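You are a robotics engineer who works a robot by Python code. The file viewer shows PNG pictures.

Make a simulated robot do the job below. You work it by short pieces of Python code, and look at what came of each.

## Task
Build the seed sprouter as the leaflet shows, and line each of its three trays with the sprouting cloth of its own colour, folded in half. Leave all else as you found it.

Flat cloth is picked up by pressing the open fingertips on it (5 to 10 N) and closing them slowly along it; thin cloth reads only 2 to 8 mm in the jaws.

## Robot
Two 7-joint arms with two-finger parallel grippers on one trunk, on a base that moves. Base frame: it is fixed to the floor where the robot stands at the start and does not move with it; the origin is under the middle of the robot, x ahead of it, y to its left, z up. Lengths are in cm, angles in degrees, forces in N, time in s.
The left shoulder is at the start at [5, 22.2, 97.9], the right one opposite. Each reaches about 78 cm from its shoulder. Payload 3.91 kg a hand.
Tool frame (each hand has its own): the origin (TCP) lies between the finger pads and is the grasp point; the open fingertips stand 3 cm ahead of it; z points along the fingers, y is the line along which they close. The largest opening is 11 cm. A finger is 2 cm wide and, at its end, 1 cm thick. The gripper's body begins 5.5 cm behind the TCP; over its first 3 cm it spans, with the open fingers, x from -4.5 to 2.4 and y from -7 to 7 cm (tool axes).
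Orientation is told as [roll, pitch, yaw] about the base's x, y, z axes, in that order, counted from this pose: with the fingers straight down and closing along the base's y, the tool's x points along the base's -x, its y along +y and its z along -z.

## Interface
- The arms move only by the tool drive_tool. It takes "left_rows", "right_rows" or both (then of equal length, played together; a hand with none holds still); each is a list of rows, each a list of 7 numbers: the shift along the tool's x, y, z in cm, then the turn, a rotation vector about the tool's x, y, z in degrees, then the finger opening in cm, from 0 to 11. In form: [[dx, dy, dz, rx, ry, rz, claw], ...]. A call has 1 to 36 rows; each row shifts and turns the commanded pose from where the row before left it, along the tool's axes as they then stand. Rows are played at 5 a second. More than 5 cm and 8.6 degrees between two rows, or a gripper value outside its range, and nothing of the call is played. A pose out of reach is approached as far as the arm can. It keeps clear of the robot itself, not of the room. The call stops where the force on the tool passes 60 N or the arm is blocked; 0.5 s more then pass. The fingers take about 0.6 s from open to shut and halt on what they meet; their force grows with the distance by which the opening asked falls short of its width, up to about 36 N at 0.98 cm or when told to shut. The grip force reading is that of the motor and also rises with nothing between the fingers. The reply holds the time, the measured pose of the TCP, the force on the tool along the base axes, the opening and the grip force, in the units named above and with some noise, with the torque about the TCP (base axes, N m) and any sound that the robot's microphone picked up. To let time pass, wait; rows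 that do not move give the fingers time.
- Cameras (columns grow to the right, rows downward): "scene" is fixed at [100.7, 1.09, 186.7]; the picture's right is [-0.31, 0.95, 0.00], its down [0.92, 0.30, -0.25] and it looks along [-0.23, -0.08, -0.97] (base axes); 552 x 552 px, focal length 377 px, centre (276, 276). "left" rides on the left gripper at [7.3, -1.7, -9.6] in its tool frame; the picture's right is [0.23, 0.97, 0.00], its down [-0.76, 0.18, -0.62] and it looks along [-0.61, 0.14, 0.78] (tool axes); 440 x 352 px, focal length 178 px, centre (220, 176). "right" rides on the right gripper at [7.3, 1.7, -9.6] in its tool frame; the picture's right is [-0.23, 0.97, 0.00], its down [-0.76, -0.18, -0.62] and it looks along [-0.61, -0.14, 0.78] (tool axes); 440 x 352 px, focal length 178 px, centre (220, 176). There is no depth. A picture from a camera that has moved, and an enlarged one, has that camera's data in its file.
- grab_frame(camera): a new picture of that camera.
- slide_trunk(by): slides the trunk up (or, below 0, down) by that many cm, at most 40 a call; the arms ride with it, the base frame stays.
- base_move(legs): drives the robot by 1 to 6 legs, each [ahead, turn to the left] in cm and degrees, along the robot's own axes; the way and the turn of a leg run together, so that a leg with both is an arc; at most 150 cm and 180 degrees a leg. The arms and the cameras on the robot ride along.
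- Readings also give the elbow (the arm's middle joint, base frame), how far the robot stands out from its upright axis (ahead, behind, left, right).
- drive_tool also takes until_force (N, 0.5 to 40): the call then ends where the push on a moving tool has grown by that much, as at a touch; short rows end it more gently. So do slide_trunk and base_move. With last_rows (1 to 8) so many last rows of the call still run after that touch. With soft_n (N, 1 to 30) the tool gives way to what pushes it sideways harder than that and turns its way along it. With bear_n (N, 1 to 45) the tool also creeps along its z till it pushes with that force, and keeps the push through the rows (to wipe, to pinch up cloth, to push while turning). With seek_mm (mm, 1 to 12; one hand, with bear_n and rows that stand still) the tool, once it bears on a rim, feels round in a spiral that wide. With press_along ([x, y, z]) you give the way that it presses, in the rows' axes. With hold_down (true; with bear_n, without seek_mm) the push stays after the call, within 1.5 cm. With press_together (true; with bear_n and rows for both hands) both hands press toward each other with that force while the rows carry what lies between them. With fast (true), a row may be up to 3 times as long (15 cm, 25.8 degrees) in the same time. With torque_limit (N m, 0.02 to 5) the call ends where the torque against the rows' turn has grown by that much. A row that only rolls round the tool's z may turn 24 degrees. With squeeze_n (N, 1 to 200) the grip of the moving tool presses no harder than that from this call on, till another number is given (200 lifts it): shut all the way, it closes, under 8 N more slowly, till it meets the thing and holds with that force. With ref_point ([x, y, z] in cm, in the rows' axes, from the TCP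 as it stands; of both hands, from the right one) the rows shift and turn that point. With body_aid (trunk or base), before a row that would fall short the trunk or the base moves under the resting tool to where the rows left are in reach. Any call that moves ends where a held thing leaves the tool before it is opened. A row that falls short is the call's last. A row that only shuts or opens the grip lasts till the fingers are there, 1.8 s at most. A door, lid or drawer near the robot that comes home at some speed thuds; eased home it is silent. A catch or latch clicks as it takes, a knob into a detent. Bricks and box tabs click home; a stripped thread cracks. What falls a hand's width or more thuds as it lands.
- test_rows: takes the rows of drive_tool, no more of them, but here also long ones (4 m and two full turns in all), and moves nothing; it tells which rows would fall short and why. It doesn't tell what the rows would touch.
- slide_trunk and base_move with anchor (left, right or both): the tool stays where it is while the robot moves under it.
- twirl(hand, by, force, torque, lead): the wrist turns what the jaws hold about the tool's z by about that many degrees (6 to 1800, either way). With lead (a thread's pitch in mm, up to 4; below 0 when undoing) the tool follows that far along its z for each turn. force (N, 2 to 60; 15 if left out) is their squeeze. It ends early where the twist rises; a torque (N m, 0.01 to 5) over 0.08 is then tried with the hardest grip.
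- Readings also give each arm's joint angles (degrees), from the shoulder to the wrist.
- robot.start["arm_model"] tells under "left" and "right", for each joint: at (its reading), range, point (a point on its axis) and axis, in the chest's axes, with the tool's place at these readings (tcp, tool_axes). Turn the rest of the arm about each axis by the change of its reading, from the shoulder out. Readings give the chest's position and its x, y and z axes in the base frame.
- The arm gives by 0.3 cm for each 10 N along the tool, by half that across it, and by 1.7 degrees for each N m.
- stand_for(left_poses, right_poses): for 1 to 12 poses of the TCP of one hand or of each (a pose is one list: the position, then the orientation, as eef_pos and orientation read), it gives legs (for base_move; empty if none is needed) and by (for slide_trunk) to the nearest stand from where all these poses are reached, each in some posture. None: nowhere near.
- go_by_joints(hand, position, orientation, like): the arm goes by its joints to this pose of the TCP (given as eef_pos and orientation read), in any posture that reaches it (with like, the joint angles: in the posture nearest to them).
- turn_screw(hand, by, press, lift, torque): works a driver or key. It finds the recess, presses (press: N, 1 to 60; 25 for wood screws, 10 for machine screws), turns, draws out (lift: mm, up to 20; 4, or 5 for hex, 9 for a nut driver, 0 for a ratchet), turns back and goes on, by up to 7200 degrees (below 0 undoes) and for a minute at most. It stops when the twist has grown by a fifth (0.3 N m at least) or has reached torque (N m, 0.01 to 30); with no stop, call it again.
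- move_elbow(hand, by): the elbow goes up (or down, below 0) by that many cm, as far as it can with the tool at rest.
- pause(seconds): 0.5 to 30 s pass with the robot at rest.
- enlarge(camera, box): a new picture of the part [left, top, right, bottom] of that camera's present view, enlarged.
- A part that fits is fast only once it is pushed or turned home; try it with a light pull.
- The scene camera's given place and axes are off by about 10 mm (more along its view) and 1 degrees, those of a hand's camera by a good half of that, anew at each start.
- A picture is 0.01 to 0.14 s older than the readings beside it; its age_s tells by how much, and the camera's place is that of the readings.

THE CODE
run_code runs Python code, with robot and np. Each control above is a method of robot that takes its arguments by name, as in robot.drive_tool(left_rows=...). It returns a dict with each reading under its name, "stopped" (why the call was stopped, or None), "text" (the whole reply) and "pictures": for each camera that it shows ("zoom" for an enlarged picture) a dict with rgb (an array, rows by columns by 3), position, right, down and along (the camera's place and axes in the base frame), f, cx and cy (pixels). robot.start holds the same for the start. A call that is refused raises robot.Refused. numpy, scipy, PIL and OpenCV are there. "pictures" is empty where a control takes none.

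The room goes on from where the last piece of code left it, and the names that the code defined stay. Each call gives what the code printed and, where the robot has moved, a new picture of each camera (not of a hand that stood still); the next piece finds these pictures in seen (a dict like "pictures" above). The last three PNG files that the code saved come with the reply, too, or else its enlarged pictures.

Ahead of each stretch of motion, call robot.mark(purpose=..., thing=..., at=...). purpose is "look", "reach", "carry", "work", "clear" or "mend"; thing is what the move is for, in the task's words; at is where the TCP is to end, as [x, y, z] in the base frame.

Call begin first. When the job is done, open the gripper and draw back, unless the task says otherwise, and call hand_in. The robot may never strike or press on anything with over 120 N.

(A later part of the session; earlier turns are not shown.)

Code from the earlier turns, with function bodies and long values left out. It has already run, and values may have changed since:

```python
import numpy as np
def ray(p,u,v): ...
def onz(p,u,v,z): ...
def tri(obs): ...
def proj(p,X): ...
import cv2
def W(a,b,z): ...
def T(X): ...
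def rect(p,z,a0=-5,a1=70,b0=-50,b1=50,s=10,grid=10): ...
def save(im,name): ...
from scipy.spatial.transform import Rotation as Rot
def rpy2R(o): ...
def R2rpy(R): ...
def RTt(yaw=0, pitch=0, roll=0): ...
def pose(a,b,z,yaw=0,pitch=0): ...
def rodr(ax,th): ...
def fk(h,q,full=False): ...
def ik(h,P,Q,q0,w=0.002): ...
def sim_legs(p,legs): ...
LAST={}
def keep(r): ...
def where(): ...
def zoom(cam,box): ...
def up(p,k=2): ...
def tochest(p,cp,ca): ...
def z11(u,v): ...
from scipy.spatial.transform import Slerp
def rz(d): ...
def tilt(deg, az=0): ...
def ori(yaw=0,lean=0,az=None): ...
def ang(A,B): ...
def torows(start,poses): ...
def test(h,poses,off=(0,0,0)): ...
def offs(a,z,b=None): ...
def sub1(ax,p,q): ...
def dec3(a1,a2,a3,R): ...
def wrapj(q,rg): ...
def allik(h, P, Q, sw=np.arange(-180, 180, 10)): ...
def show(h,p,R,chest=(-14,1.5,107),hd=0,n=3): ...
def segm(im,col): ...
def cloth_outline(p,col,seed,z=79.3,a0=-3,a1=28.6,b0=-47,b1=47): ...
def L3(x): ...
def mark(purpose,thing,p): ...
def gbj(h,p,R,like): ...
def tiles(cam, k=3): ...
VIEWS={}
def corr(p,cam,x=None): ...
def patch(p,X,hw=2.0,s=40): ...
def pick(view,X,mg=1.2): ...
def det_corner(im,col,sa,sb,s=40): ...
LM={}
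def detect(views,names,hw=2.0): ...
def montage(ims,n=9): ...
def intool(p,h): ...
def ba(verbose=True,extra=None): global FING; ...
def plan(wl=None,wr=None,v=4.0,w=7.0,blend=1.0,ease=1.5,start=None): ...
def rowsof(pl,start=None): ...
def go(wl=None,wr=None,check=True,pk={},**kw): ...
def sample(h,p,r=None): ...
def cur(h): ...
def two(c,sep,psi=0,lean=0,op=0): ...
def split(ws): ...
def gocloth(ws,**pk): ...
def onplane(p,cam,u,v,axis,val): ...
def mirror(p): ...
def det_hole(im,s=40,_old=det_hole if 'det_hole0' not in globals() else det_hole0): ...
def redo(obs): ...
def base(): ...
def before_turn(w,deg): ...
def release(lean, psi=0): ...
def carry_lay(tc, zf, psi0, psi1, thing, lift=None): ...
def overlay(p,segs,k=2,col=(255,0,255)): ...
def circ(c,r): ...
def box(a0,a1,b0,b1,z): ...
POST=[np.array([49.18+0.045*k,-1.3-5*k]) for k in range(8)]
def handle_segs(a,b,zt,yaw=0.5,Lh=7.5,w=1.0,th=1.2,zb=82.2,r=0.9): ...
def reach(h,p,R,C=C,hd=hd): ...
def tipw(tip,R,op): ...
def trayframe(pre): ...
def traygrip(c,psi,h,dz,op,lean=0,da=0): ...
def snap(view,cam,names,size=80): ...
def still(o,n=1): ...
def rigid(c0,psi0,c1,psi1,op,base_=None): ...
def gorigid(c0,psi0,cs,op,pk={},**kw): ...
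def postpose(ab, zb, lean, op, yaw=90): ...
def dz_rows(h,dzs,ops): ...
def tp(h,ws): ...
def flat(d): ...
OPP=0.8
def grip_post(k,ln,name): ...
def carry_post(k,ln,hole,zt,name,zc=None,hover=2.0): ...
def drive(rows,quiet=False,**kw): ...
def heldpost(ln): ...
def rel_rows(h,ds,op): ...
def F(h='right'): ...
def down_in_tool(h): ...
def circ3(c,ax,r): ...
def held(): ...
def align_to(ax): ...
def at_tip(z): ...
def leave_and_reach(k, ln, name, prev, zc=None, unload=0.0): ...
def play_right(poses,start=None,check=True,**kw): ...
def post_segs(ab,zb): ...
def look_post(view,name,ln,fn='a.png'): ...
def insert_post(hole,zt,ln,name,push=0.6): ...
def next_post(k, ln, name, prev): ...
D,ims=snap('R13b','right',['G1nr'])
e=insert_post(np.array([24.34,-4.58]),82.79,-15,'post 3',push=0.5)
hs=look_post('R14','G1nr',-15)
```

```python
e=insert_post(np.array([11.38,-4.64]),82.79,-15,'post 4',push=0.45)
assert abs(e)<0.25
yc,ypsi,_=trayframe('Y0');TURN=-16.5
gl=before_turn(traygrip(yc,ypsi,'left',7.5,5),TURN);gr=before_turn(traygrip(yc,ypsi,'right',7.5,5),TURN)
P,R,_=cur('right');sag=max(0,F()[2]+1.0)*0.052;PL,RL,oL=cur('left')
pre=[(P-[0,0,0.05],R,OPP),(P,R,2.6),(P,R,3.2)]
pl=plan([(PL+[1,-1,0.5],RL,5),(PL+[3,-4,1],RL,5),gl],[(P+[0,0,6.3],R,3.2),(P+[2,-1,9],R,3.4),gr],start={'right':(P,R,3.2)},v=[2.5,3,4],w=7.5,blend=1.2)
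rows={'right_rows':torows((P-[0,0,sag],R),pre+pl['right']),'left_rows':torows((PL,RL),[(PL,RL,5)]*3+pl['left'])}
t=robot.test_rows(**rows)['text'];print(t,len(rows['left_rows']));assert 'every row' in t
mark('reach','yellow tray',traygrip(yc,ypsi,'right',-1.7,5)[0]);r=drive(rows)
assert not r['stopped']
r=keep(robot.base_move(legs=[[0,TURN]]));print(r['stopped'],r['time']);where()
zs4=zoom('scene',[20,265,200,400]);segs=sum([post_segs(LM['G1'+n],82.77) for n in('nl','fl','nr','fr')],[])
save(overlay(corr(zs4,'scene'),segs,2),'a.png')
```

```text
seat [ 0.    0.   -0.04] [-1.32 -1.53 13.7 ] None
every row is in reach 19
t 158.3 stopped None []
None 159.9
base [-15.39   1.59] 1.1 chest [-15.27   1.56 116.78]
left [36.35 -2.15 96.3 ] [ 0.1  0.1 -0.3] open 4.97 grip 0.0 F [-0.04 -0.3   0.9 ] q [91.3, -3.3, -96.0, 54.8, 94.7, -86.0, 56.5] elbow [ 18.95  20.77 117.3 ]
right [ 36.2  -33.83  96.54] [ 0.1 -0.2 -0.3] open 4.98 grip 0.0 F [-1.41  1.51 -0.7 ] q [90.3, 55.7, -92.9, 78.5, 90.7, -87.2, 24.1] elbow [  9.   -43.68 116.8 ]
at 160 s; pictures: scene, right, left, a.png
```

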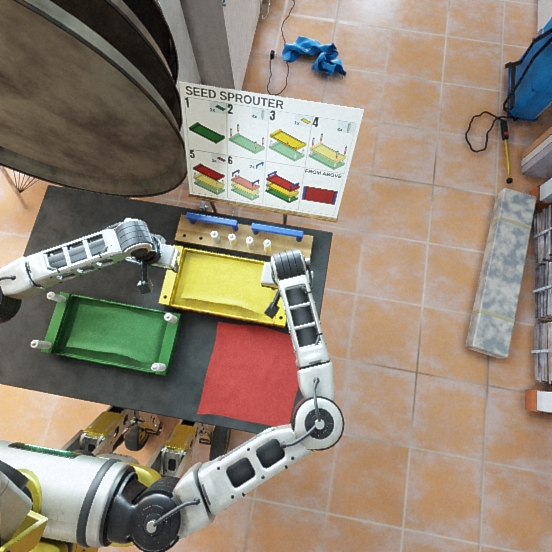

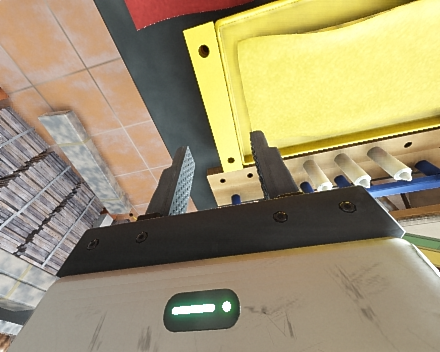

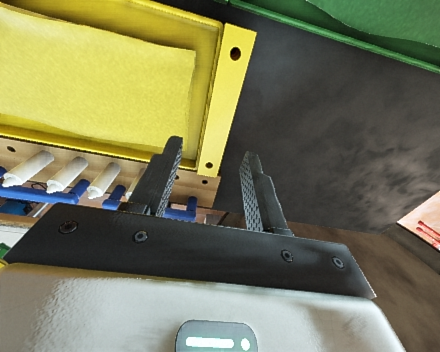

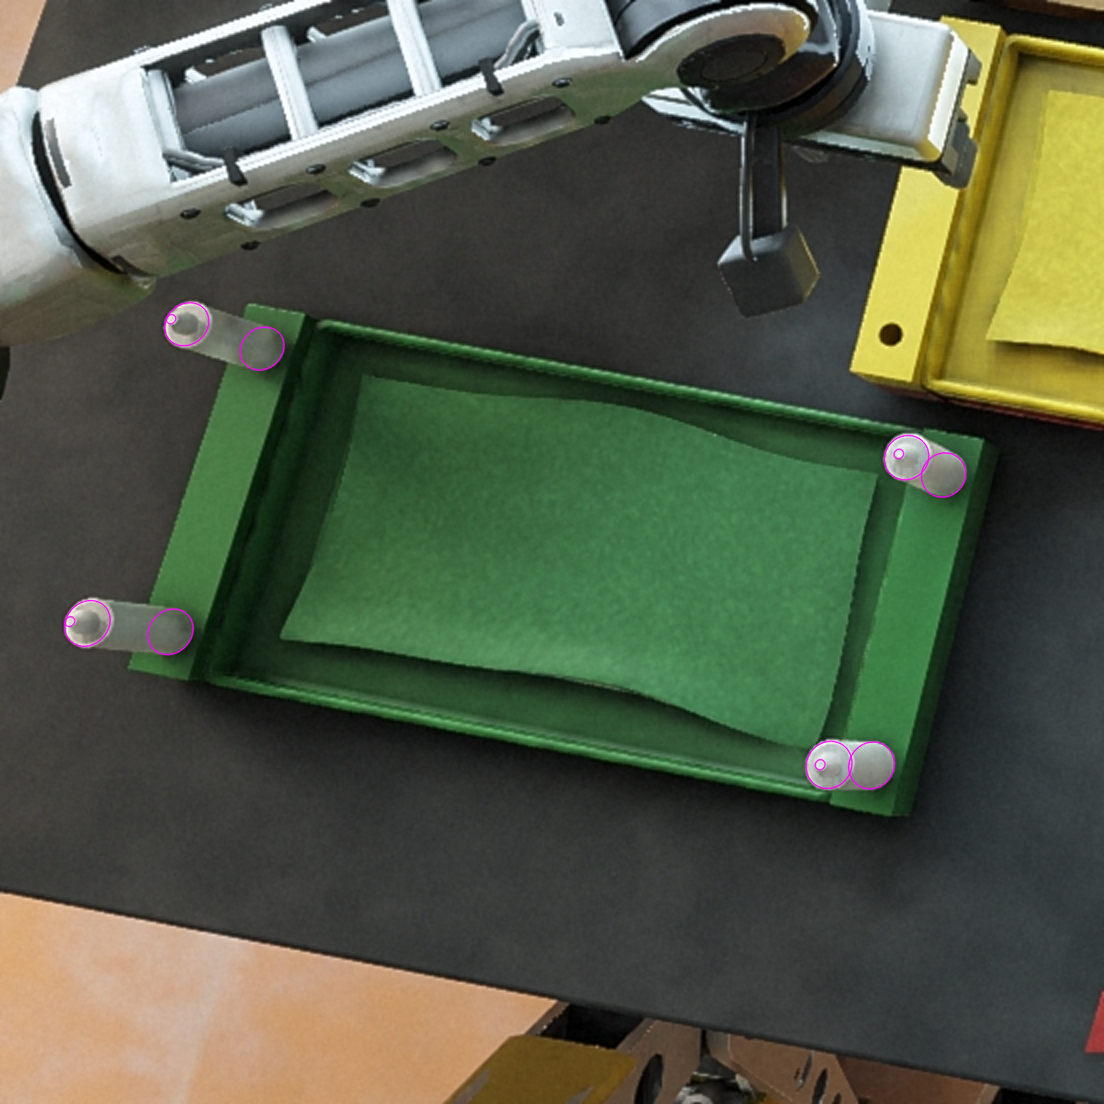

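```python
D1,i1=snap('L15','left',['Y0nl','Y0fl']);D2,i2=snap('R15','right',['Y0nr','Y0fr'])
for d in D1+D2: print(d[1],T(onz(corr(d[2],VIEWS[d[0]][0]),*d[3],85.75))-LM[d[1]])
def grip_tray(c,psi,thing,leanL=0,leanR=0):
    wl=[traygrip(c,psi,'left',2.0,5,leanL),traygrip(c,psi,'left',-1.7,5,leanL)];wr=[traygrip(c,psi,'right',2.0,5,leanR),traygrip(c,psi,'right',-1.7,5,leanR)]
    pl=plan(wl,wr,v=[2.5,2])
    for h in pl: P,R,_=pl[h][-1];pl[h]+=[(P,R,4.0),(P,R,3.3),(P,R,2.0)]
    rows=rowsof(pl);t=robot.test_rows(**rows)['text'];assert 'every row' in t,t
    mark('reach',thing,wl[-1][0]);r=drive(rows);print(LAST['left_opening'],LAST['right_opening'],F('left'),F('right'))
    assert not r['stopped'] and 2.9<LAST['left_opening']<3.5 and 2.9<LAST['right_opening']<3.5
grip_tray(yc,ypsi,'yellow tray')
g1,g1psi,_=trayframe('G1');print(g1,g1psi)
mark('carry','yellow tray',traygrip(g1+[0,0,8.95],g1psi,'left',-1.7,5)[0])
ZY=82.78+5.95+2.97
r=gorigid(yc,ypsi,[((yc[0],yc[1],yc[2]+3),ypsi),((yc[0]-0.3,yc[1]+1,ZY+4),ypsi),((g1[0],g1[1],ZY+4),g1psi),((g1[0],g1[1],ZY+1.8),g1psi)],2.0,pk=dict(v=[2,2.5,3,1.5],blend=1.0,ease=2));where()
for n in('nl','fl','nr','fr'): LM['Yh'+n]=np.r_[LM['G1'+n][:2],ZY+1.8]
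D1,i1=snap('L16','left',['Yhnl','Yhfl']);D2,i2=snap('R16','right',['Yhnr','Yhfr']);D3,i3=snap('S16','scene',['Yhnl','Yhfl','Yhnr','Yhfr'])
for d in D1+D2+D3: print(d[0],d[1],T(onz(corr(d[2],VIEWS[d[0]][0]),*d[3],ZY+1.8))-LM[d[1]])
save(cv2.resize(montage(i1+i2+i3,4),None,fx=2,fy=2),'c.png')
```

```text
Y0nl [-0.04  0.09  0.  ]
Y0fl [-0.02  0.1  -0.01]
Y0nr [-0.05 -0.06 -0.  ]
Y0fr [-0.05 -0.07  0.  ]
t 162.8 stopped None []
3.15 3.15 [-0.83  1.33  1.2 ] [-0.59 -1.33 -0.5 ]
[17.86 11.49 82.79] 0.09911478037740917
t 166.9 stopped None []
base [-15.39   1.59] 1.0 chest [-15.25   1.59 116.8 ]
left [17.85 27.29 94.69] [0.  0.  0.1] open 3.15 grip 36.0 F [-0.33  1.26  1.4 ] q [93.9, 68.1, -101.3, 128.9, 86.2, -83.1, 59.9] elbow [  1.74  51.02 117.3 ]
right [17.75 -4.43 94.82] [-0.3  0.  -0.1] open 3.15 grip 35.1 F [ 0.79 -0.11 -1.1 ] q [88.0, 29.8, -94.2, 121.4, 85.9, -86.8, 92.9] elbow [ 17.13 -33.09 115.7 ]
L16 Yhnl [-0.14  0.01  0.  ]
L16 Yhfl [-0.28  0.03  0.  ]
R16 Yhnr [-0.03  0.    0.  ]
S16 Yhnl [-0.08 -0.12  0.  ]
S16 Yhfl [-0.09 -0.1  -0.  ]
S16 Yhnr [-0.08 -0.    0.  ]
S16 Yhfr [-0.04  0.    0.  ]
at 167 s; pictures: scene, right, left, c.png
```

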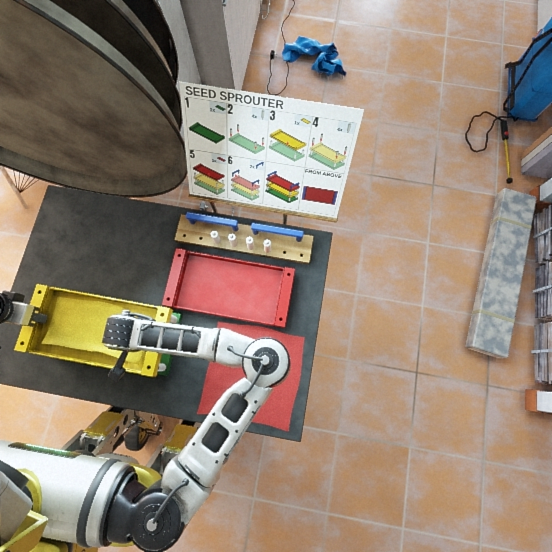

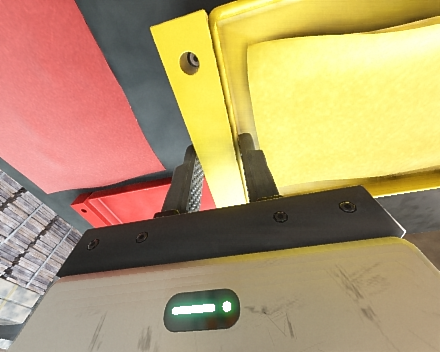

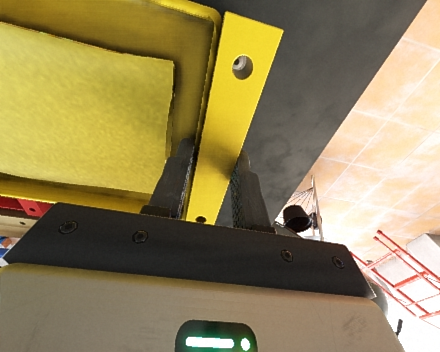

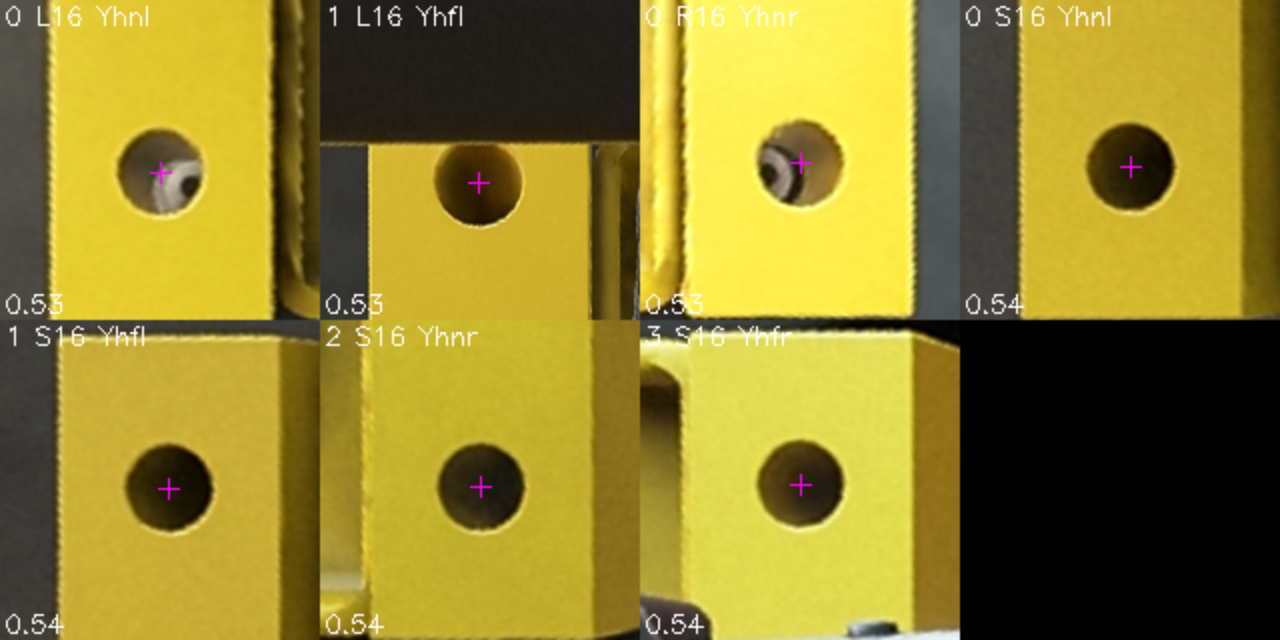

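```python
for d,(x,y) in((D1[0],(93.5,91.5)),(D2[0],(65,85))):
    X=LM[d[1]];pc=corr(d[2],VIEWS[d[0]][0]);uv=proj(pc,W(X[0]+2-y/40,X[1]+2-x/40,X[2]));print(d[1],'tip',T(onz(pc,*uv,89.83)),'hole',T(onz(pc,*d[3],93.45)))
z0={h:cur(h)[0][2] for h in('left','right')}
mark('work','yellow tray',cur('left')[0]-[0,0,1.8])
zs_=[0.2,0.5,0.8,1.1,1.4,1.7,2.0,2.25,2.25]
r=drive({h+'_rows':rel_rows(h,[(0.06,0.0,-z) for z in zs_],2.0) for h in('left','right')},until_force=18)
print({h:(round(z0[h]-cur(h)[0][2],2),F(h)) for h in z0})
```

```text
Yhnl tip [11.39 27.62 89.83] hole [11.2  27.6  93.45]
Yhnr tip [11.53 -4.76 89.83] hole [11.38 -4.63 93.45]
t 168.8 stopped None []
{'left': (np.float64(1.62), array([-1.2 ,  2.29, 17.9 ])), 'right': (np.float64(1.76), array([-0.37,  0.25, 11.6 ]))}
at 169 s; pictures: scene, right, left
```

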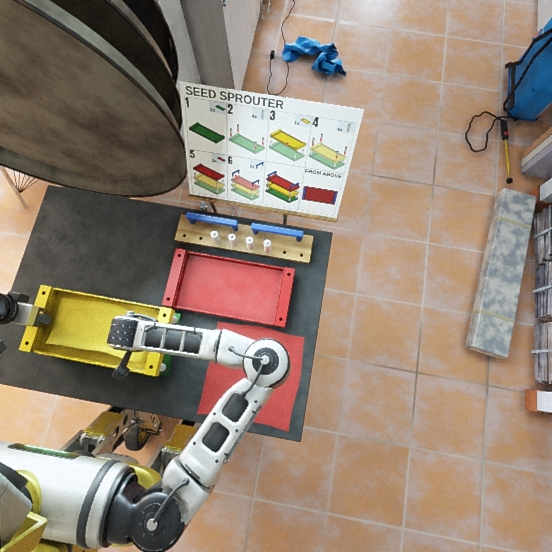

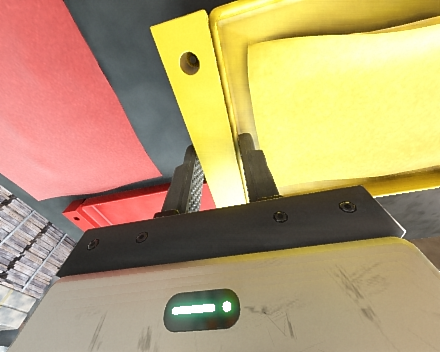

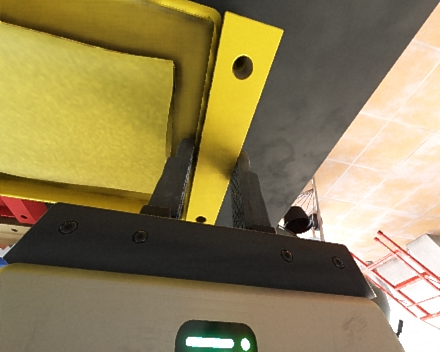

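```python
def release_tray(thing,up_=6.3):
    rows={}
    for h in('left','right'):
        P,R,_=cur(h);sag=max(0,F(h)[2]+0.5)*0.036
        ws=[(P+[0,0,d],R,o) for d,o in zip([0,0,0,0.8,2.8,5.0,up_],[2,4,5,5,5,5,5])];rows[h+'_rows']=torows((P-[0,0,sag],R),ws)
    mark('clear',thing,cur('left')[0]+[0,0,up_]);return drive(rows)
release_tray('yellow tray');where()
for n in('nl','fl','nr','fr'): LM['Y1'+n]=np.r_[LM['G1'+n][:2],91.76]
D1,i1=snap('L17','left',['Y1nl','Y1fl']);D2,i2=snap('R17','right',['Y1nr','Y1fr']);D3,i3=snap('S17','scene',['Y1nl','Y1fl','Y1nr','Y1fr'])
for d in D1+D2+D3: print(d[0],d[1],T(onz(corr(d[2],VIEWS[d[0]][0]),*d[3],91.76))-LM[d[1]])
save(montage(i1+i2+i3,8),'c.png')
```

```text
t 171.0 stopped None []
base [-15.39   1.59] 1.0 chest [-15.26   1.57 116.82]
left [17.92 27.27 99.39] [0.2 0.  0.1] open 5.04 grip 0.0 F [ 1.14  0.25 -0.1 ] q [98.2, 68.3, -95.7, 129.0, 93.4, -89.8, 59.6] elbow [  1.64  51.03 118.5 ]
right [17.81 -4.4  99.37] [ 0.  0. -0.] open 5.04 grip 0.1 F [-0.7   1.51 -1.1 ] q [93.0, 30.1, -89.8, 121.6, 93.1, -90.1, 92.6] elbow [ 17.1  -33.29 118.2 ]
L17 Y1nl [-0.01  0.01  0.  ]
L17 Y1fl [0.03 0.04 0.  ]
R17 Y1nr [ 0.08 -0.01  0.  ]
R17 Y1fr [ 0.14 -0.02  0.  ]
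S17 Y1nl [ 0.03 -0.06  0.  ]
S17 Y1fl [ 0.03 -0.05  0.  ]
S17 Y1nr [ 0.03 -0.02  0.  ]
S17 Y1fr [ 0.06 -0.02  0.  ]
at 171 s; pictures: scene, right, left, c.png
```

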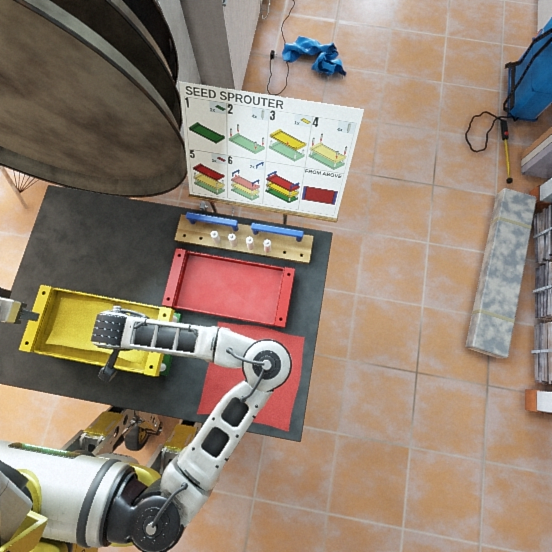

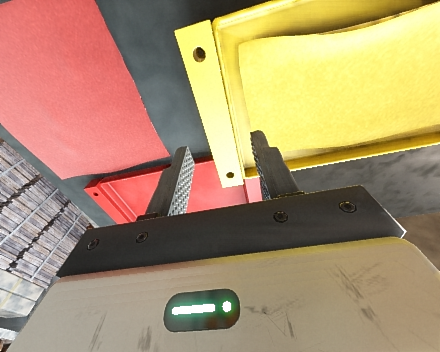

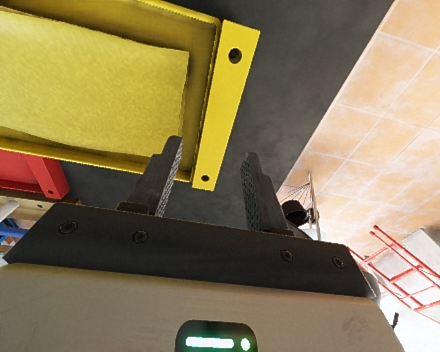

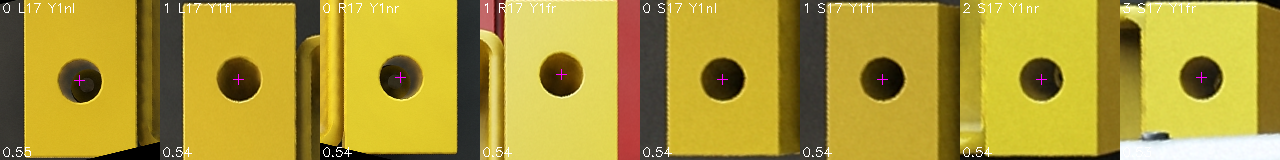

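```python
for n,d in(('nl',(0.01,-0.08)),('fl',(0.02,-0.08)),('nr',(0.03,-0.02)),('fr',(0.05,-0.02))): LM['Y1'+n][:2]+=d
TURN=15.8
gl=before_turn(((20,45,105),ori(0,10),5),TURN);gr=before_turn(postpose(POST[2]+[-1,0],91,15,3.2),TURN)
PL,RL,_=cur('left');P,R,_=cur('right')
mark('reach','post 5',postpose(POST[2],82.2,15,3.2)[0])
r=go([(PL+[1.5,2,2],RL,5),gl],[(P+[5,-3,1.5],ori(12),4.8),gr],pk=dict(v=[3,4],w=7.5))
assert not r['stopped']
r=keep(robot.base_move(legs=[[0,TURN]]));print(r['stopped'],r['time']);where()
zp=zoom('right',[150,20,290,172]);save(overlay(corr(zp,'right'),post_segs(POST[2],81.97)+post_segs(POST[3],81.97),2),'b.png')
for k,hole,ln in[(2,(24.4,27.5),15),(3,(11.4,27.5),15),(5,(11.4,-4.6),-15),(4,(24.4,-4.6),-15)]:
    print(k,tp('right',[postpose(POST[k],92,ln,3),postpose(POST[k],82.2,ln,3),postpose(POST[k],97,ln,3),postpose(hole,97,ln,3),postpose(hole,91.2,ln,3),postpose(hole,100,ln,3)]))
```

```text
t 174.2 stopped None []
None 175.9
base [-15.64   1.95] 17.2 chest [-15.26   1.58 116.75]
left [ 19.85  45.13 104.96] [ -0.2 -10.    0.6] open 5.04 grip 0.1 F [-0.23 -0.17 -0.6 ] q [101.8, 64.1, -92.0, 101.5, 93.4, -88.1, 21.0] elbow [-10.87  53.27 119.7 ]
right [ 48.19 -11.23  95.71] [ -0.2 -15.   90.6] open 3.15 grip 0.1 F [-1.92  1.48 -0.9 ] q [83.3, 45.3, -83.0, 62.2, 97.3, -81.4, -57.7] elbow [ 23.14 -30.5  114.4 ]
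2 every row is in reach
3 every row is in reach
5 every row is in reach
4 every row is in reach
at 176 s; pictures: scene, right, left, b.png
```

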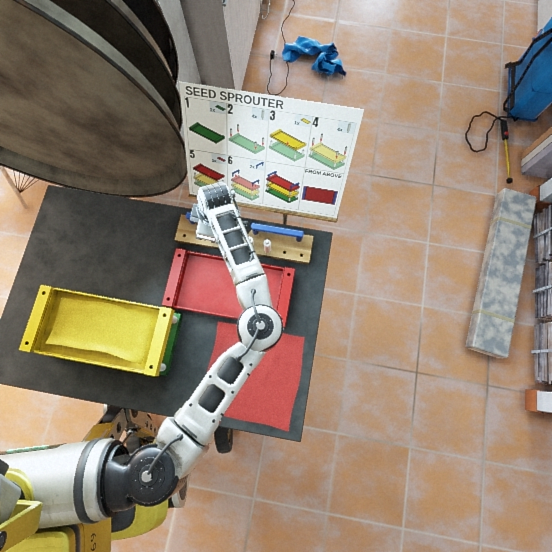

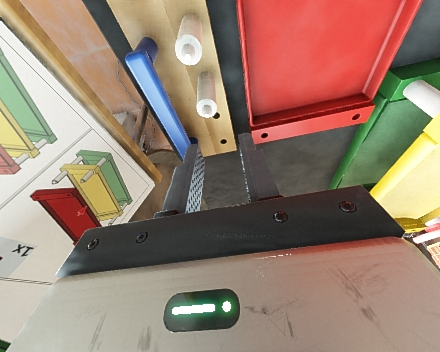

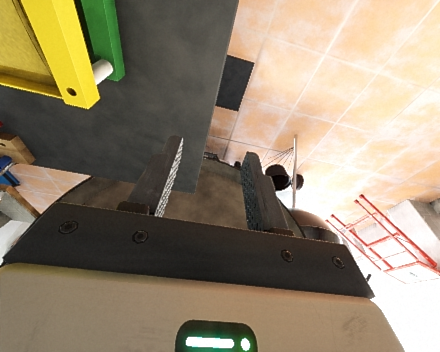

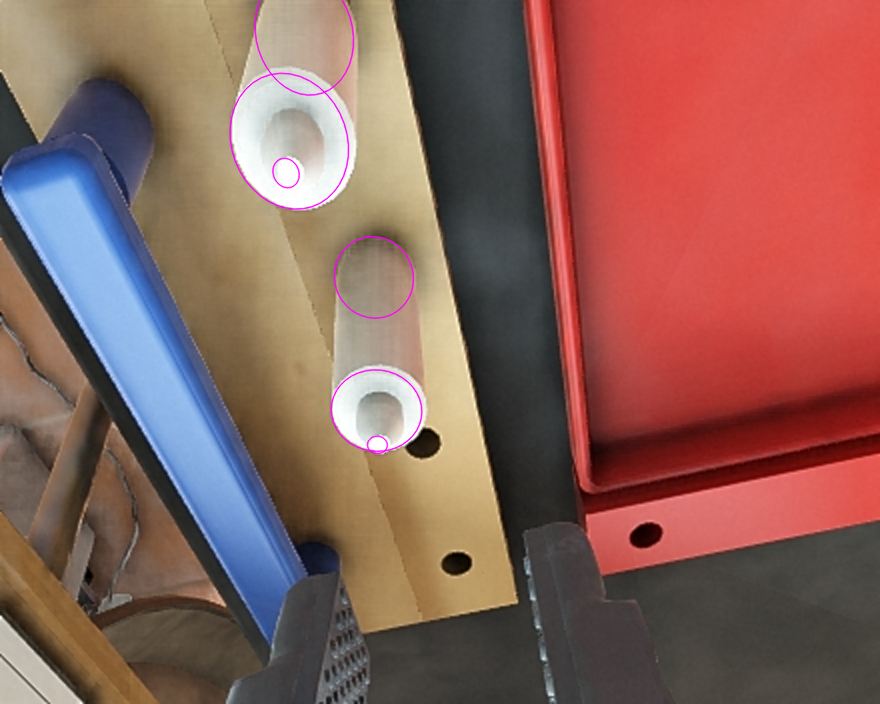

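```python
HV=[('right',zoom('right',[100,10,240,170]))]
POST[2]=POST[2]+[-0.04,-0.02];POST[3]=POST[3]+[-0.04,-0.03]
def grip_post(k,ln,name):
    mark('reach',name,postpose(POST[k],82.2,ln,3.2)[0])
    ws=[postpose(POST[k],82.2,ln,3.2)]
    if np.linalg.norm((cur('right')[0]-ws[0][0])[:2])>0.3: ws=[postpose(POST[k],88.6,ln,3.2)]+ws
    pl=plan(None,ws,v=2.2,blend=0.5)
    P,R,_=pl['right'][-1];pl['right']+=[(P,R,2.4),(P,R,OPP)]
    r=drive(rowsof(pl),quiet=True)
    P1=cur('right')[0];print('grip',LAST['right_opening'],LAST['right_finger_force'],P1-P,F())
    assert 1.6<LAST['right_opening']<2.2 and not r['stopped']
def carry_post(k,ln,hole,zt,name,zc,hover=2.9):
    p0=POST[k];hole=np.array(hole[:2])
    ws=[postpose(p0,86,ln,OPP),postpose(p0+0.06*(hole-p0),92.5,ln,OPP),postpose(p0+0.35*(hole-p0),zc,ln,OPP),postpose(hole,zc,ln,OPP),postpose(hole,zt+hover,ln,OPP)]
    mark('carry',name,postpose(hole[:2],zt,ln,OPP)[0])
    r=go(None,ws,pk=dict(start={'right':cur('right')[:2]+(OPP,)},v=[2,3,4,4,2],blend=1.0,ease=2),quiet=True)
    print('hover',cur('right')[0]-ws[-1][0],ang(cur('right')[1],ws[-1][1]),LAST['right_opening'],F())
def leave_and_reach(k,ln,name,prev,unload=0):
    P,R,_=cur('right');mark('clear',prev,P+[0,0,7])
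    pre=[(P,R,2.6),(P,R,3.2)];zc=P[2]+7.3;hov=postpose(POST[k],89.3,ln,3.2);top=postpose(POST[k]+[-1.5,0],92,ln,3.2)
    f=lambda t,z:np.r_[P[:2]+t*(top[0][:2]-P[:2]),z]
    Rm=Slerp([0,1],Rot.from_matrix([R,top[1]]))(0.55).as_matrix()
    pl=plan(None,[(P+[0,0,6.0],R,3.2),(f(0.1,zc),R,3.2),(f(0.6,zc),Rm,3.2),top,hov],start={'right':(P,R,3.2)},v=[2.5,3,4,4,2.2],blend=1.0,ease=1.5)
    return pre,pl['right']
grip_post(2,15,'post 5');carry_post(2,15,LM['Y1fl'],91.76,'post 5',zc=97.5)
hs=look_post('R18','Y1fl',15)
```

```text
grip 1.89 35.9 [ 0.02 -0.01 -0.02] [-2.23 -0.09  0.6 ]
hover [0.04 0.04 0.08] 0.3526607416639165 1.89 [-2.55  1.26 -1.4 ]
hole seen [24.42 27.5  91.76] model [24.36 27.52 91.76] peg [24.36 27.58 92.55]
at 183 s; pictures: scene, right, a.png
```

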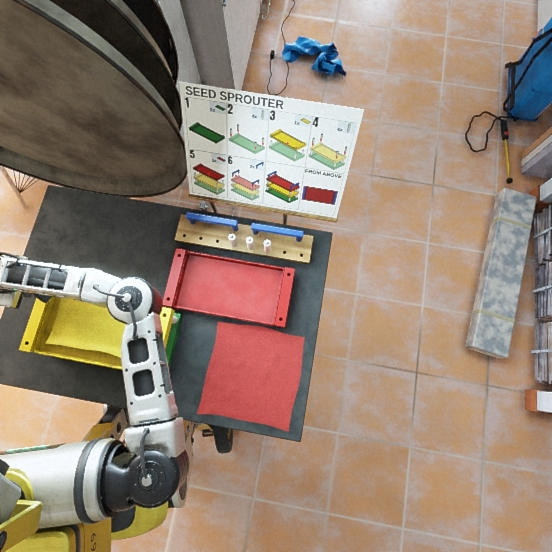

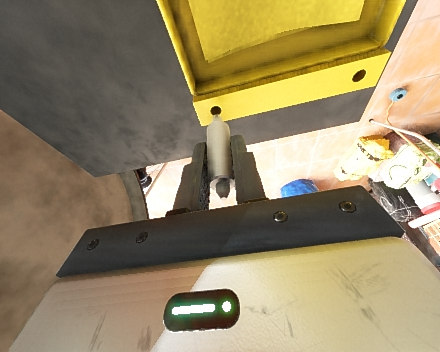

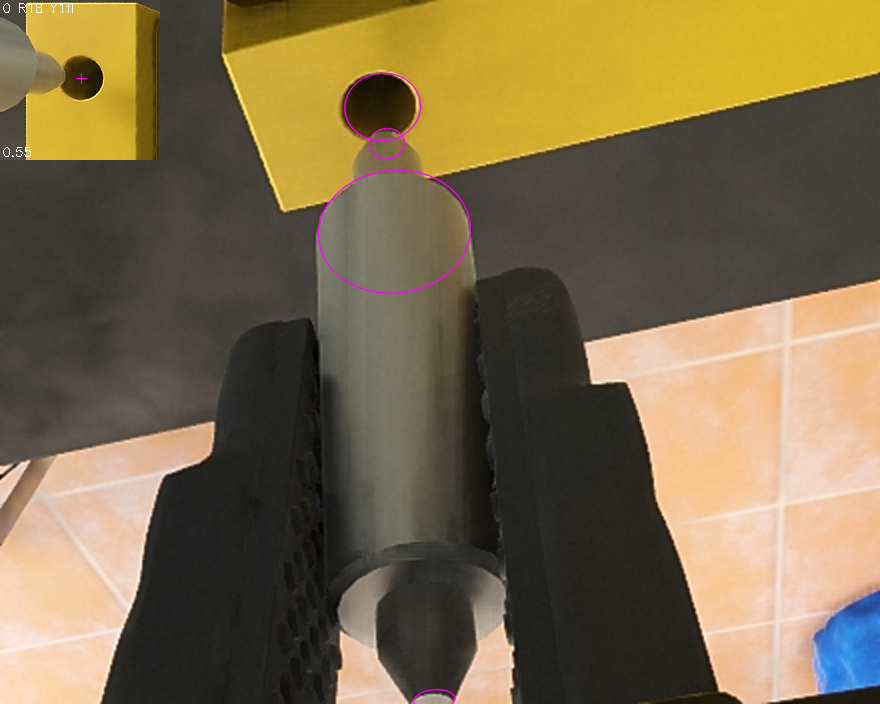

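```python
e=insert_post(hs+[0,-0.02,0],91.76,15,'post 5',push=0.4)
assert abs(e)<0.25
next_post(3,15,'post 6','post 5');HV.append(('right',zoom('right',[100,10,240,170])))
grip_post(3,15,'post 6');carry_post(3,15,LM['Y1nl'],91.76,'post 6',zc=98)
hs=look_post('R19','Y1nl',15)
```

```text
seat [-0.02  0.01  0.02] [-3.38  1.08  7.5 ] None
over post 3 [ 0.09 -0.03  0.21] 7.94261251238785e-15 22
grip 1.89 36.0 [-0.03  0.    0.01] [-2.48  1.05  1.6 ]
hover [ 0.   -0.03 -0.21] 0.10000000000000205 1.89 [-0.85  0.42  1.4 ]
hole seen [11.42 27.53 91.76] model [11.34 27.51 91.76] peg [11.34 27.47 92.25]
at 197 s; pictures: scene, right, b.png, a.png
```

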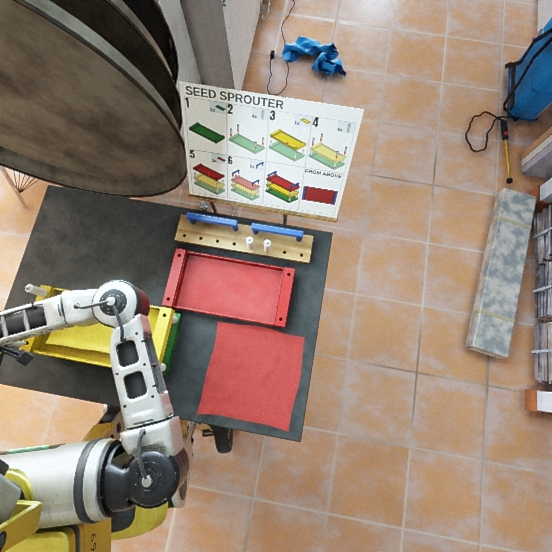

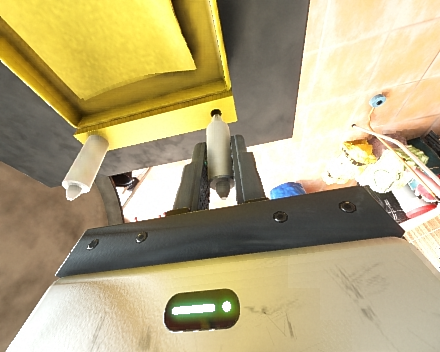

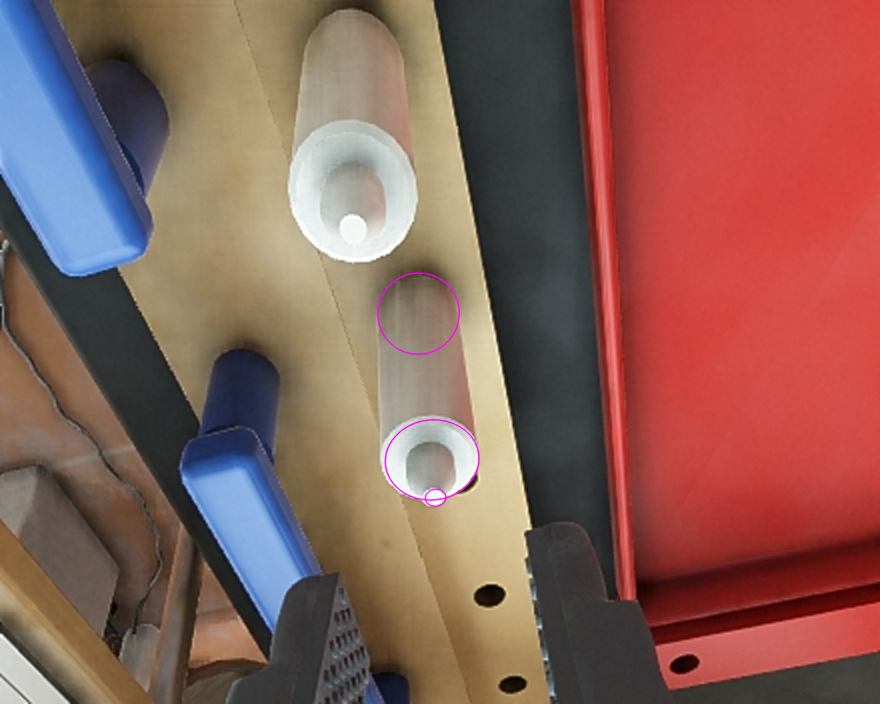

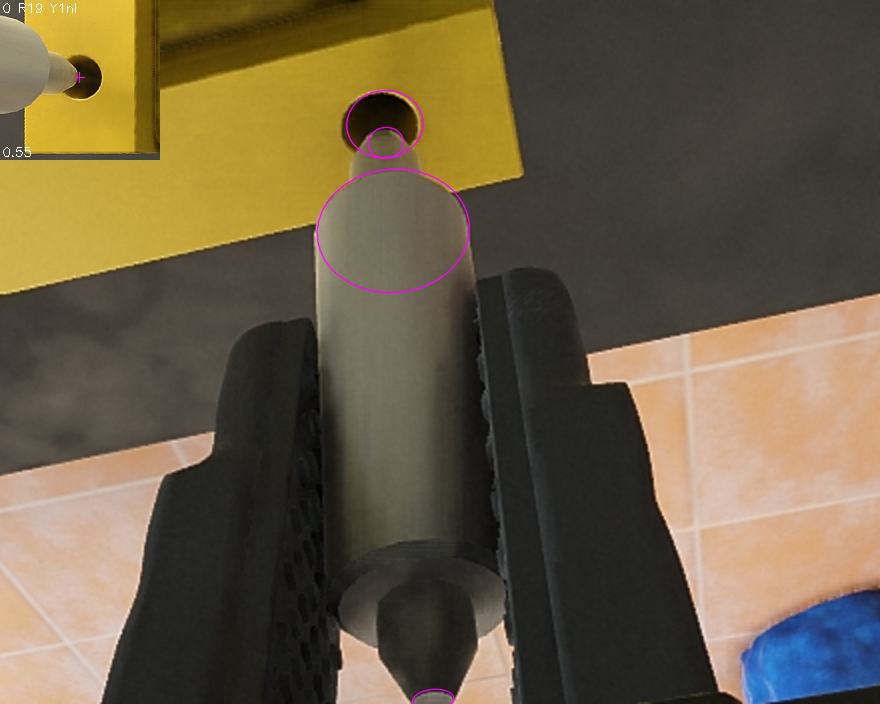

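```python
e=insert_post(hs+[-0.02,-0.03,0],91.76,15,'post 6',push=0.4)
assert abs(e)<0.25
next_post(5,-15,'post 7','post 6');HV.append(('right',zoom('right',[120,60,260,220])))
grip_post(5,-15,'post 7');carry_post(5,-15,LM['Y1nr'],91.76,'post 7',zc=98)
hs=look_post('R20','Y1nr',-15)
D,ims=snap('R20b','right',['Y1fr'])
if D: print(T(onz(corr(D[0][2],'right'),*D[0][3],91.76)),LM['Y1fr'])
```

```text
seat [ 0.01 -0.02  0.08] [-0.74  3.43 10.5 ] None
over post 5 [0.   0.01 0.46] 0.41803842189783885 26
grip 1.89 35.7 [-0.03  0.03 -0.02] [-0.32  1.36  1.3 ]
hover [0.04 0.05 0.06] 0.19911611868999224 1.89 [-0.82 -0.09  1.1 ]
hole seen [10.21 -4.52 91.76] model [11.44 -4.65 91.76] peg [11.45 -4.6  92.52]
[24.47 -4.63 91.76] [24.43 -4.63 91.76]
at 210 s; pictures: scene, right, b.png, a.png
```

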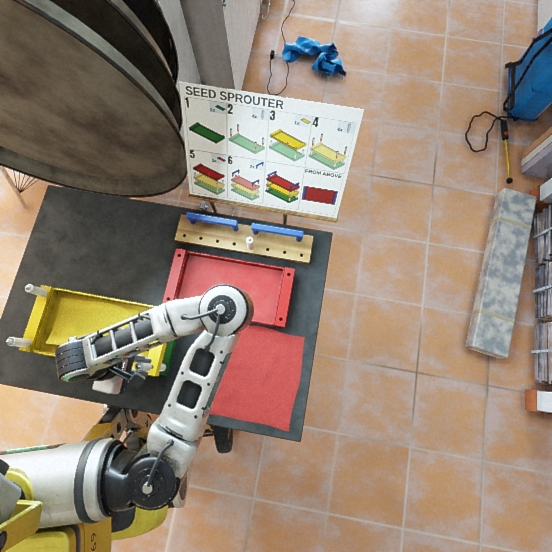

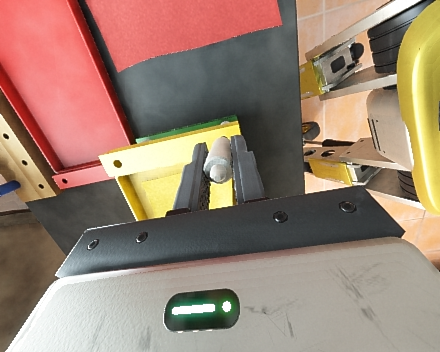

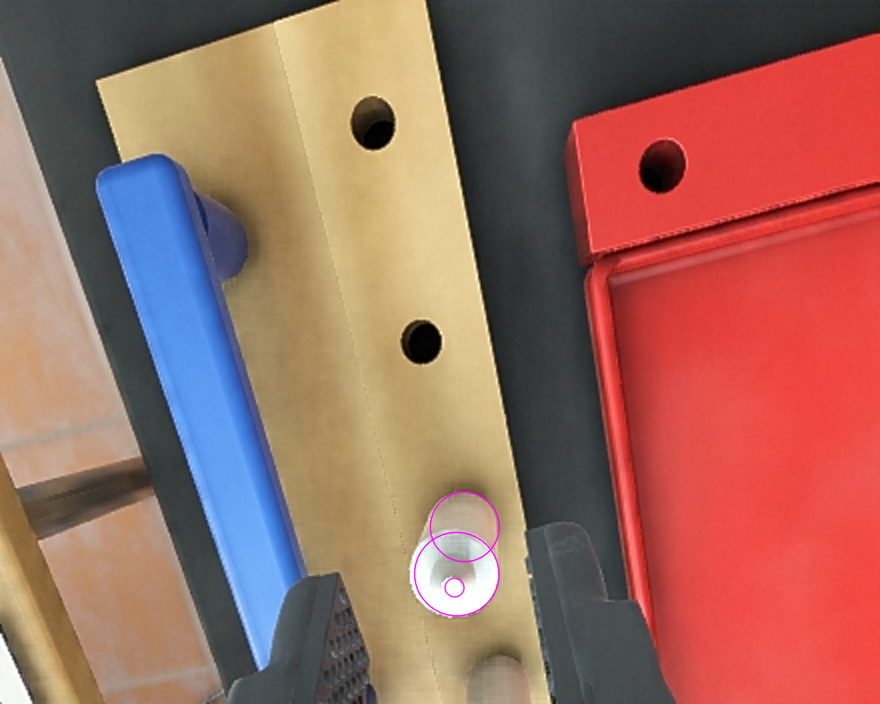

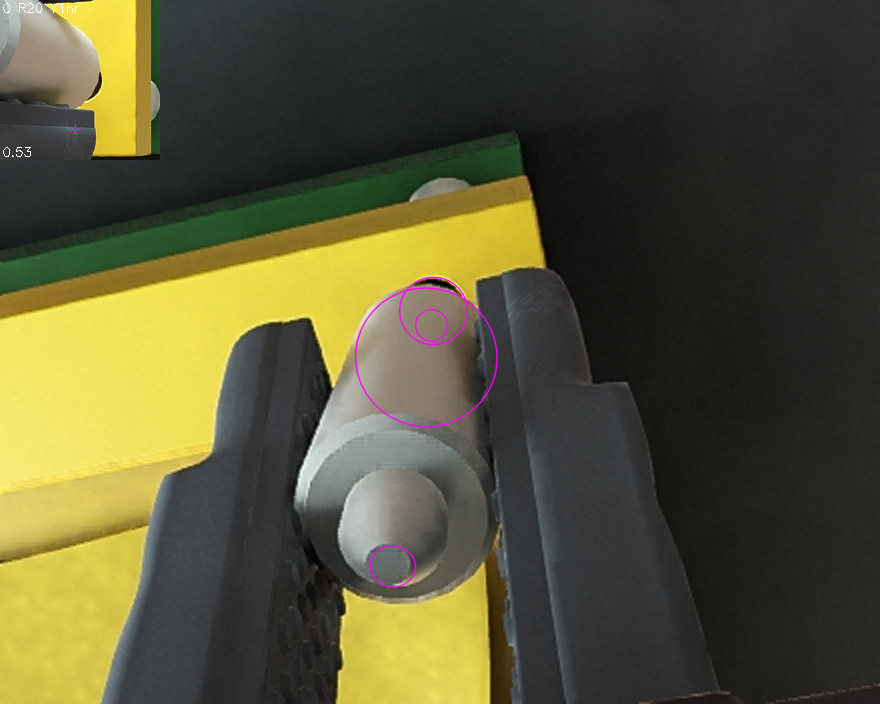

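```python
e=insert_post(np.array([11.44,-4.63]),91.76,-15,'post 7',push=0.4)
assert abs(e)<0.25
next_post(4,-15,'post 8','post 7');HV.append(('right',zoom('right',[110,40,270,220])))
for nm,(a,b) in dict(nl=(29.8,-1.6),fl=(42.8,-1.55),nr=(29.95,-33.75),fr=(42.95,-33.7)).items(): LM['R0'+nm]=np.array([a,b,82.78])
grip_post(4,-15,'post 8');carry_post(4,-15,np.array([24.45,-4.62]),91.76,'post 8',zc=97.5)
hs=look_post('R21','Y1fr',-15)
```

```text
seat [0.03 0.03 0.07] [-3.32 -1.36 14.2 ] None
over post 4 [-0.02 -0.18  0.36] 0.22289220673988197 20
grip 1.89 36.3 [ 0.02 -0.04 -0.01] [-1.18  0.97 -0.6 ]
hover [-0.09 -0.05 -0.03] 0.14142134726243075 1.89 [-0.88  0.22  0.2 ]
hole seen [23.1  -4.54 91.76] model [24.43 -4.63 91.76] peg [24.37 -4.66 92.43]
at 223 s; pictures: scene, right, b.png, a.png
```

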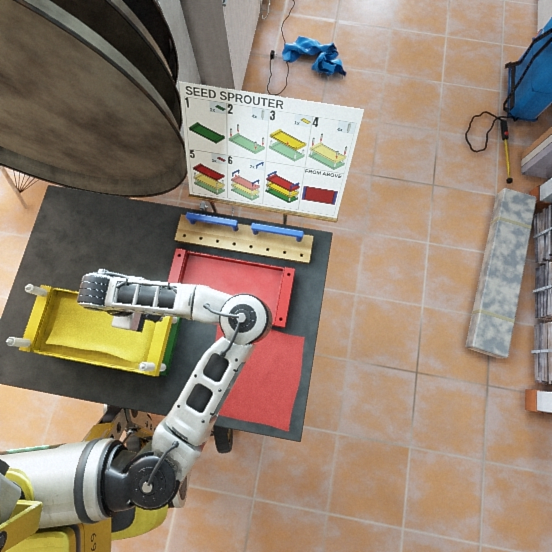

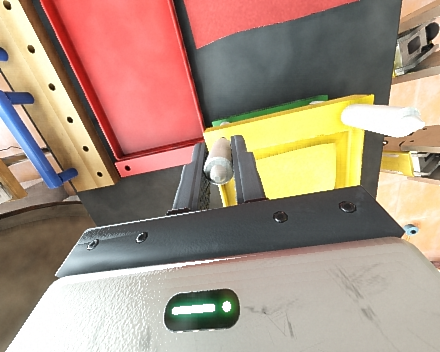

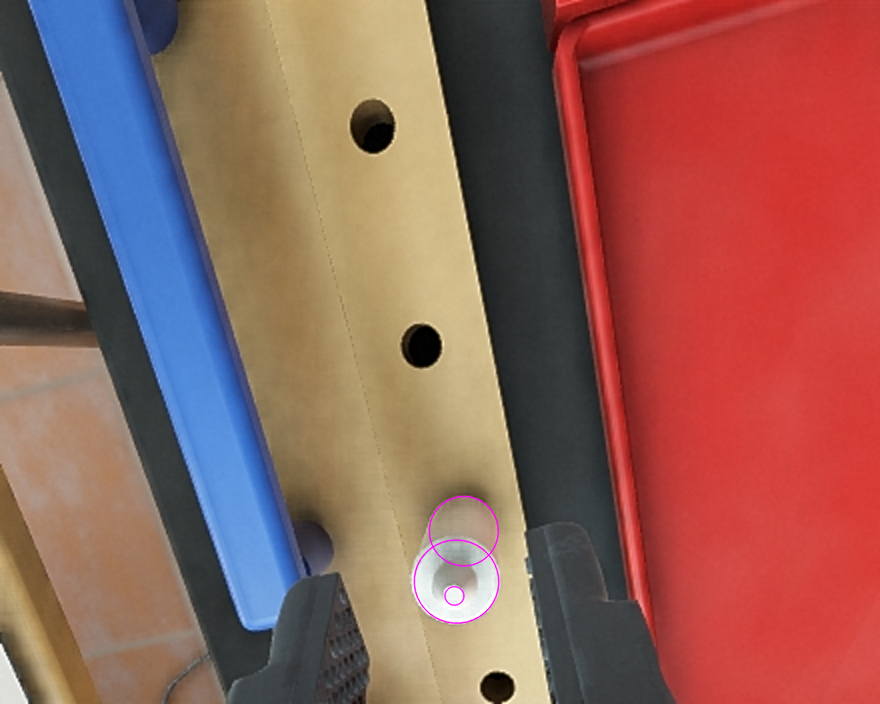

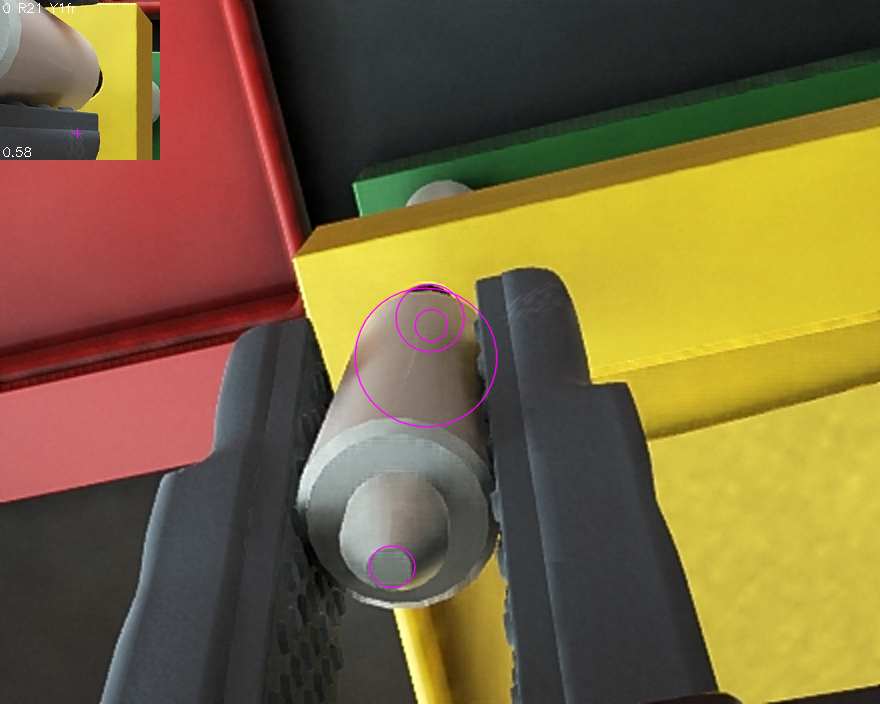

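```python
D,ims=snap('R21b','right',['R0fl']);D3,i3=snap('S21','scene',['R0nl','R0fl','R0nr','R0fr'])
for d in D+D3: print(d[0],d[1],T(onz(corr(d[2],VIEWS[d[0]][0]),*d[3],82.78)))
e=insert_post(np.array([24.46,-4.64]),91.76,-15,'post 8',push=0.4)
assert abs(e)<0.25
rc,rpsi,_=trayframe('R0');y1,y1psi,_=trayframe('Y1');print(rc,rpsi,y1,y1psi)
def test2(wl,wr,turn=0):
    rows={'left_rows':torows(cur('left'),[before_turn(w,turn) for w in wl]),'right_rows':torows(cur('right'),[before_turn(w,turn) for w in wr])}
    return robot.test_rows(**rows)['text']
top=np.array([y1[0],y1[1],100.75])
for hd_ in(-15,-8):
  for lL,lR in((-15,10),(-12,0)):
    turn=hd_-base()[1]
    P,R,_=cur('right')
    wl=[traygrip(rc,rpsi,'left',20,5,lL),traygrip(rc,rpsi,'left',-1.7,5,lL),traygrip(rc,rpsi,'left',20,5,lL),traygrip(top,0,'left',2,5,lL),traygrip(top,0,'left',-1.7,5,lL),traygrip(top,0,'left',5,5,lL)]
    wr=[traygrip(rc,rpsi,'right',20,5,lR),traygrip(rc,rpsi,'right',-1.7,5,lR),traygrip(rc,rpsi,'right',20,5,lR),traygrip(top,0,'right',2,5,lR),traygrip(top,0,'right',-1.7,5,lR),traygrip(top,0,'right',5,5,lR)]
    print(hd_,lL,lR,test2(wl,wr,turn))
C=T(LAST['chest position'])
for hd_ in(-15,-12,-8):
    for sw in(90,110,130):
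        w=two((13.8,-28.8,80.1),20,0,0);d,s=allik('left',rz(hd_).T@(w[0][0]-C),rz(hd_).T@w[0][1],[sw]);s=[x for x in s if x[1][5]<0]
        print(hd_,sw,round(d,1),[(x[1].round(0),(rz(hd_)@x[3]+C).round(1)) for x in s])
```

```text
R21b R0fl [42.79 -1.65 82.78]
S21 R0nl [29.06 -3.08 82.78]
S21 R0fl [42.8  -1.59 82.78]
S21 R0nr [ 29.95 -33.75  82.78]
S21 R0fr [ 42.93 -33.69  82.78]
seat [0.01 0.01 0.04] [-0.24 -0.27 11.  ] None
[ 36.38 -17.65  82.78] 0.2673189600858023 [17.89 11.44 91.76] 0.14385362281105762
-15 -15 10 every row is in reach
-15 -12 0 every row is in reach
-8 -15 10 every row is in reach
-8 -12 0 every row is in reach
-15 90 46.9 [(array([  76.,   -9., -104.,   82.,   78.,  -77.,   18.]), array([ 20.8,   8.3, 109.2]))]
-15 110 46.9 [(array([  88.,  -13., -117.,   82.,   92.,  -63.,   20.]), array([ 20.6,   6.1, 115. ]))]
-15 130 46.9 [(array([  99.,  -20., -129.,   82.,  109.,  -50.,   17.]), array([ 18.5,   3.4, 120. ]))]
-12 90 47.8 [(array([  76.,  -12., -104.,   79.,   78.,  -77.,   16.]), array([ 19.6,   8.6, 109.2]))]
-12 110 47.8 [(array([  88.,  -17., -117.,   79.,   93.,  -64.,   17.]), array([ 19.4,   6.5, 114.8]))]
-12 130 47.8 []
-8 90 48.9 [(array([  76.,  -17., -105.,   75.,   79.,  -76.,   13.]), array([ 18. ,   8.9, 109.2]))]
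-8 110 48.9 [(array([  87.,  -21., -117.,   75.,   95.,  -64.,   13.]), array([ 17.8,   6.9, 114.5]))]
-8 130 48.9 []
at 224 s; pictures: scene, right, 386_zoom.png, 387_zoom.png, 388_zoom.png
```

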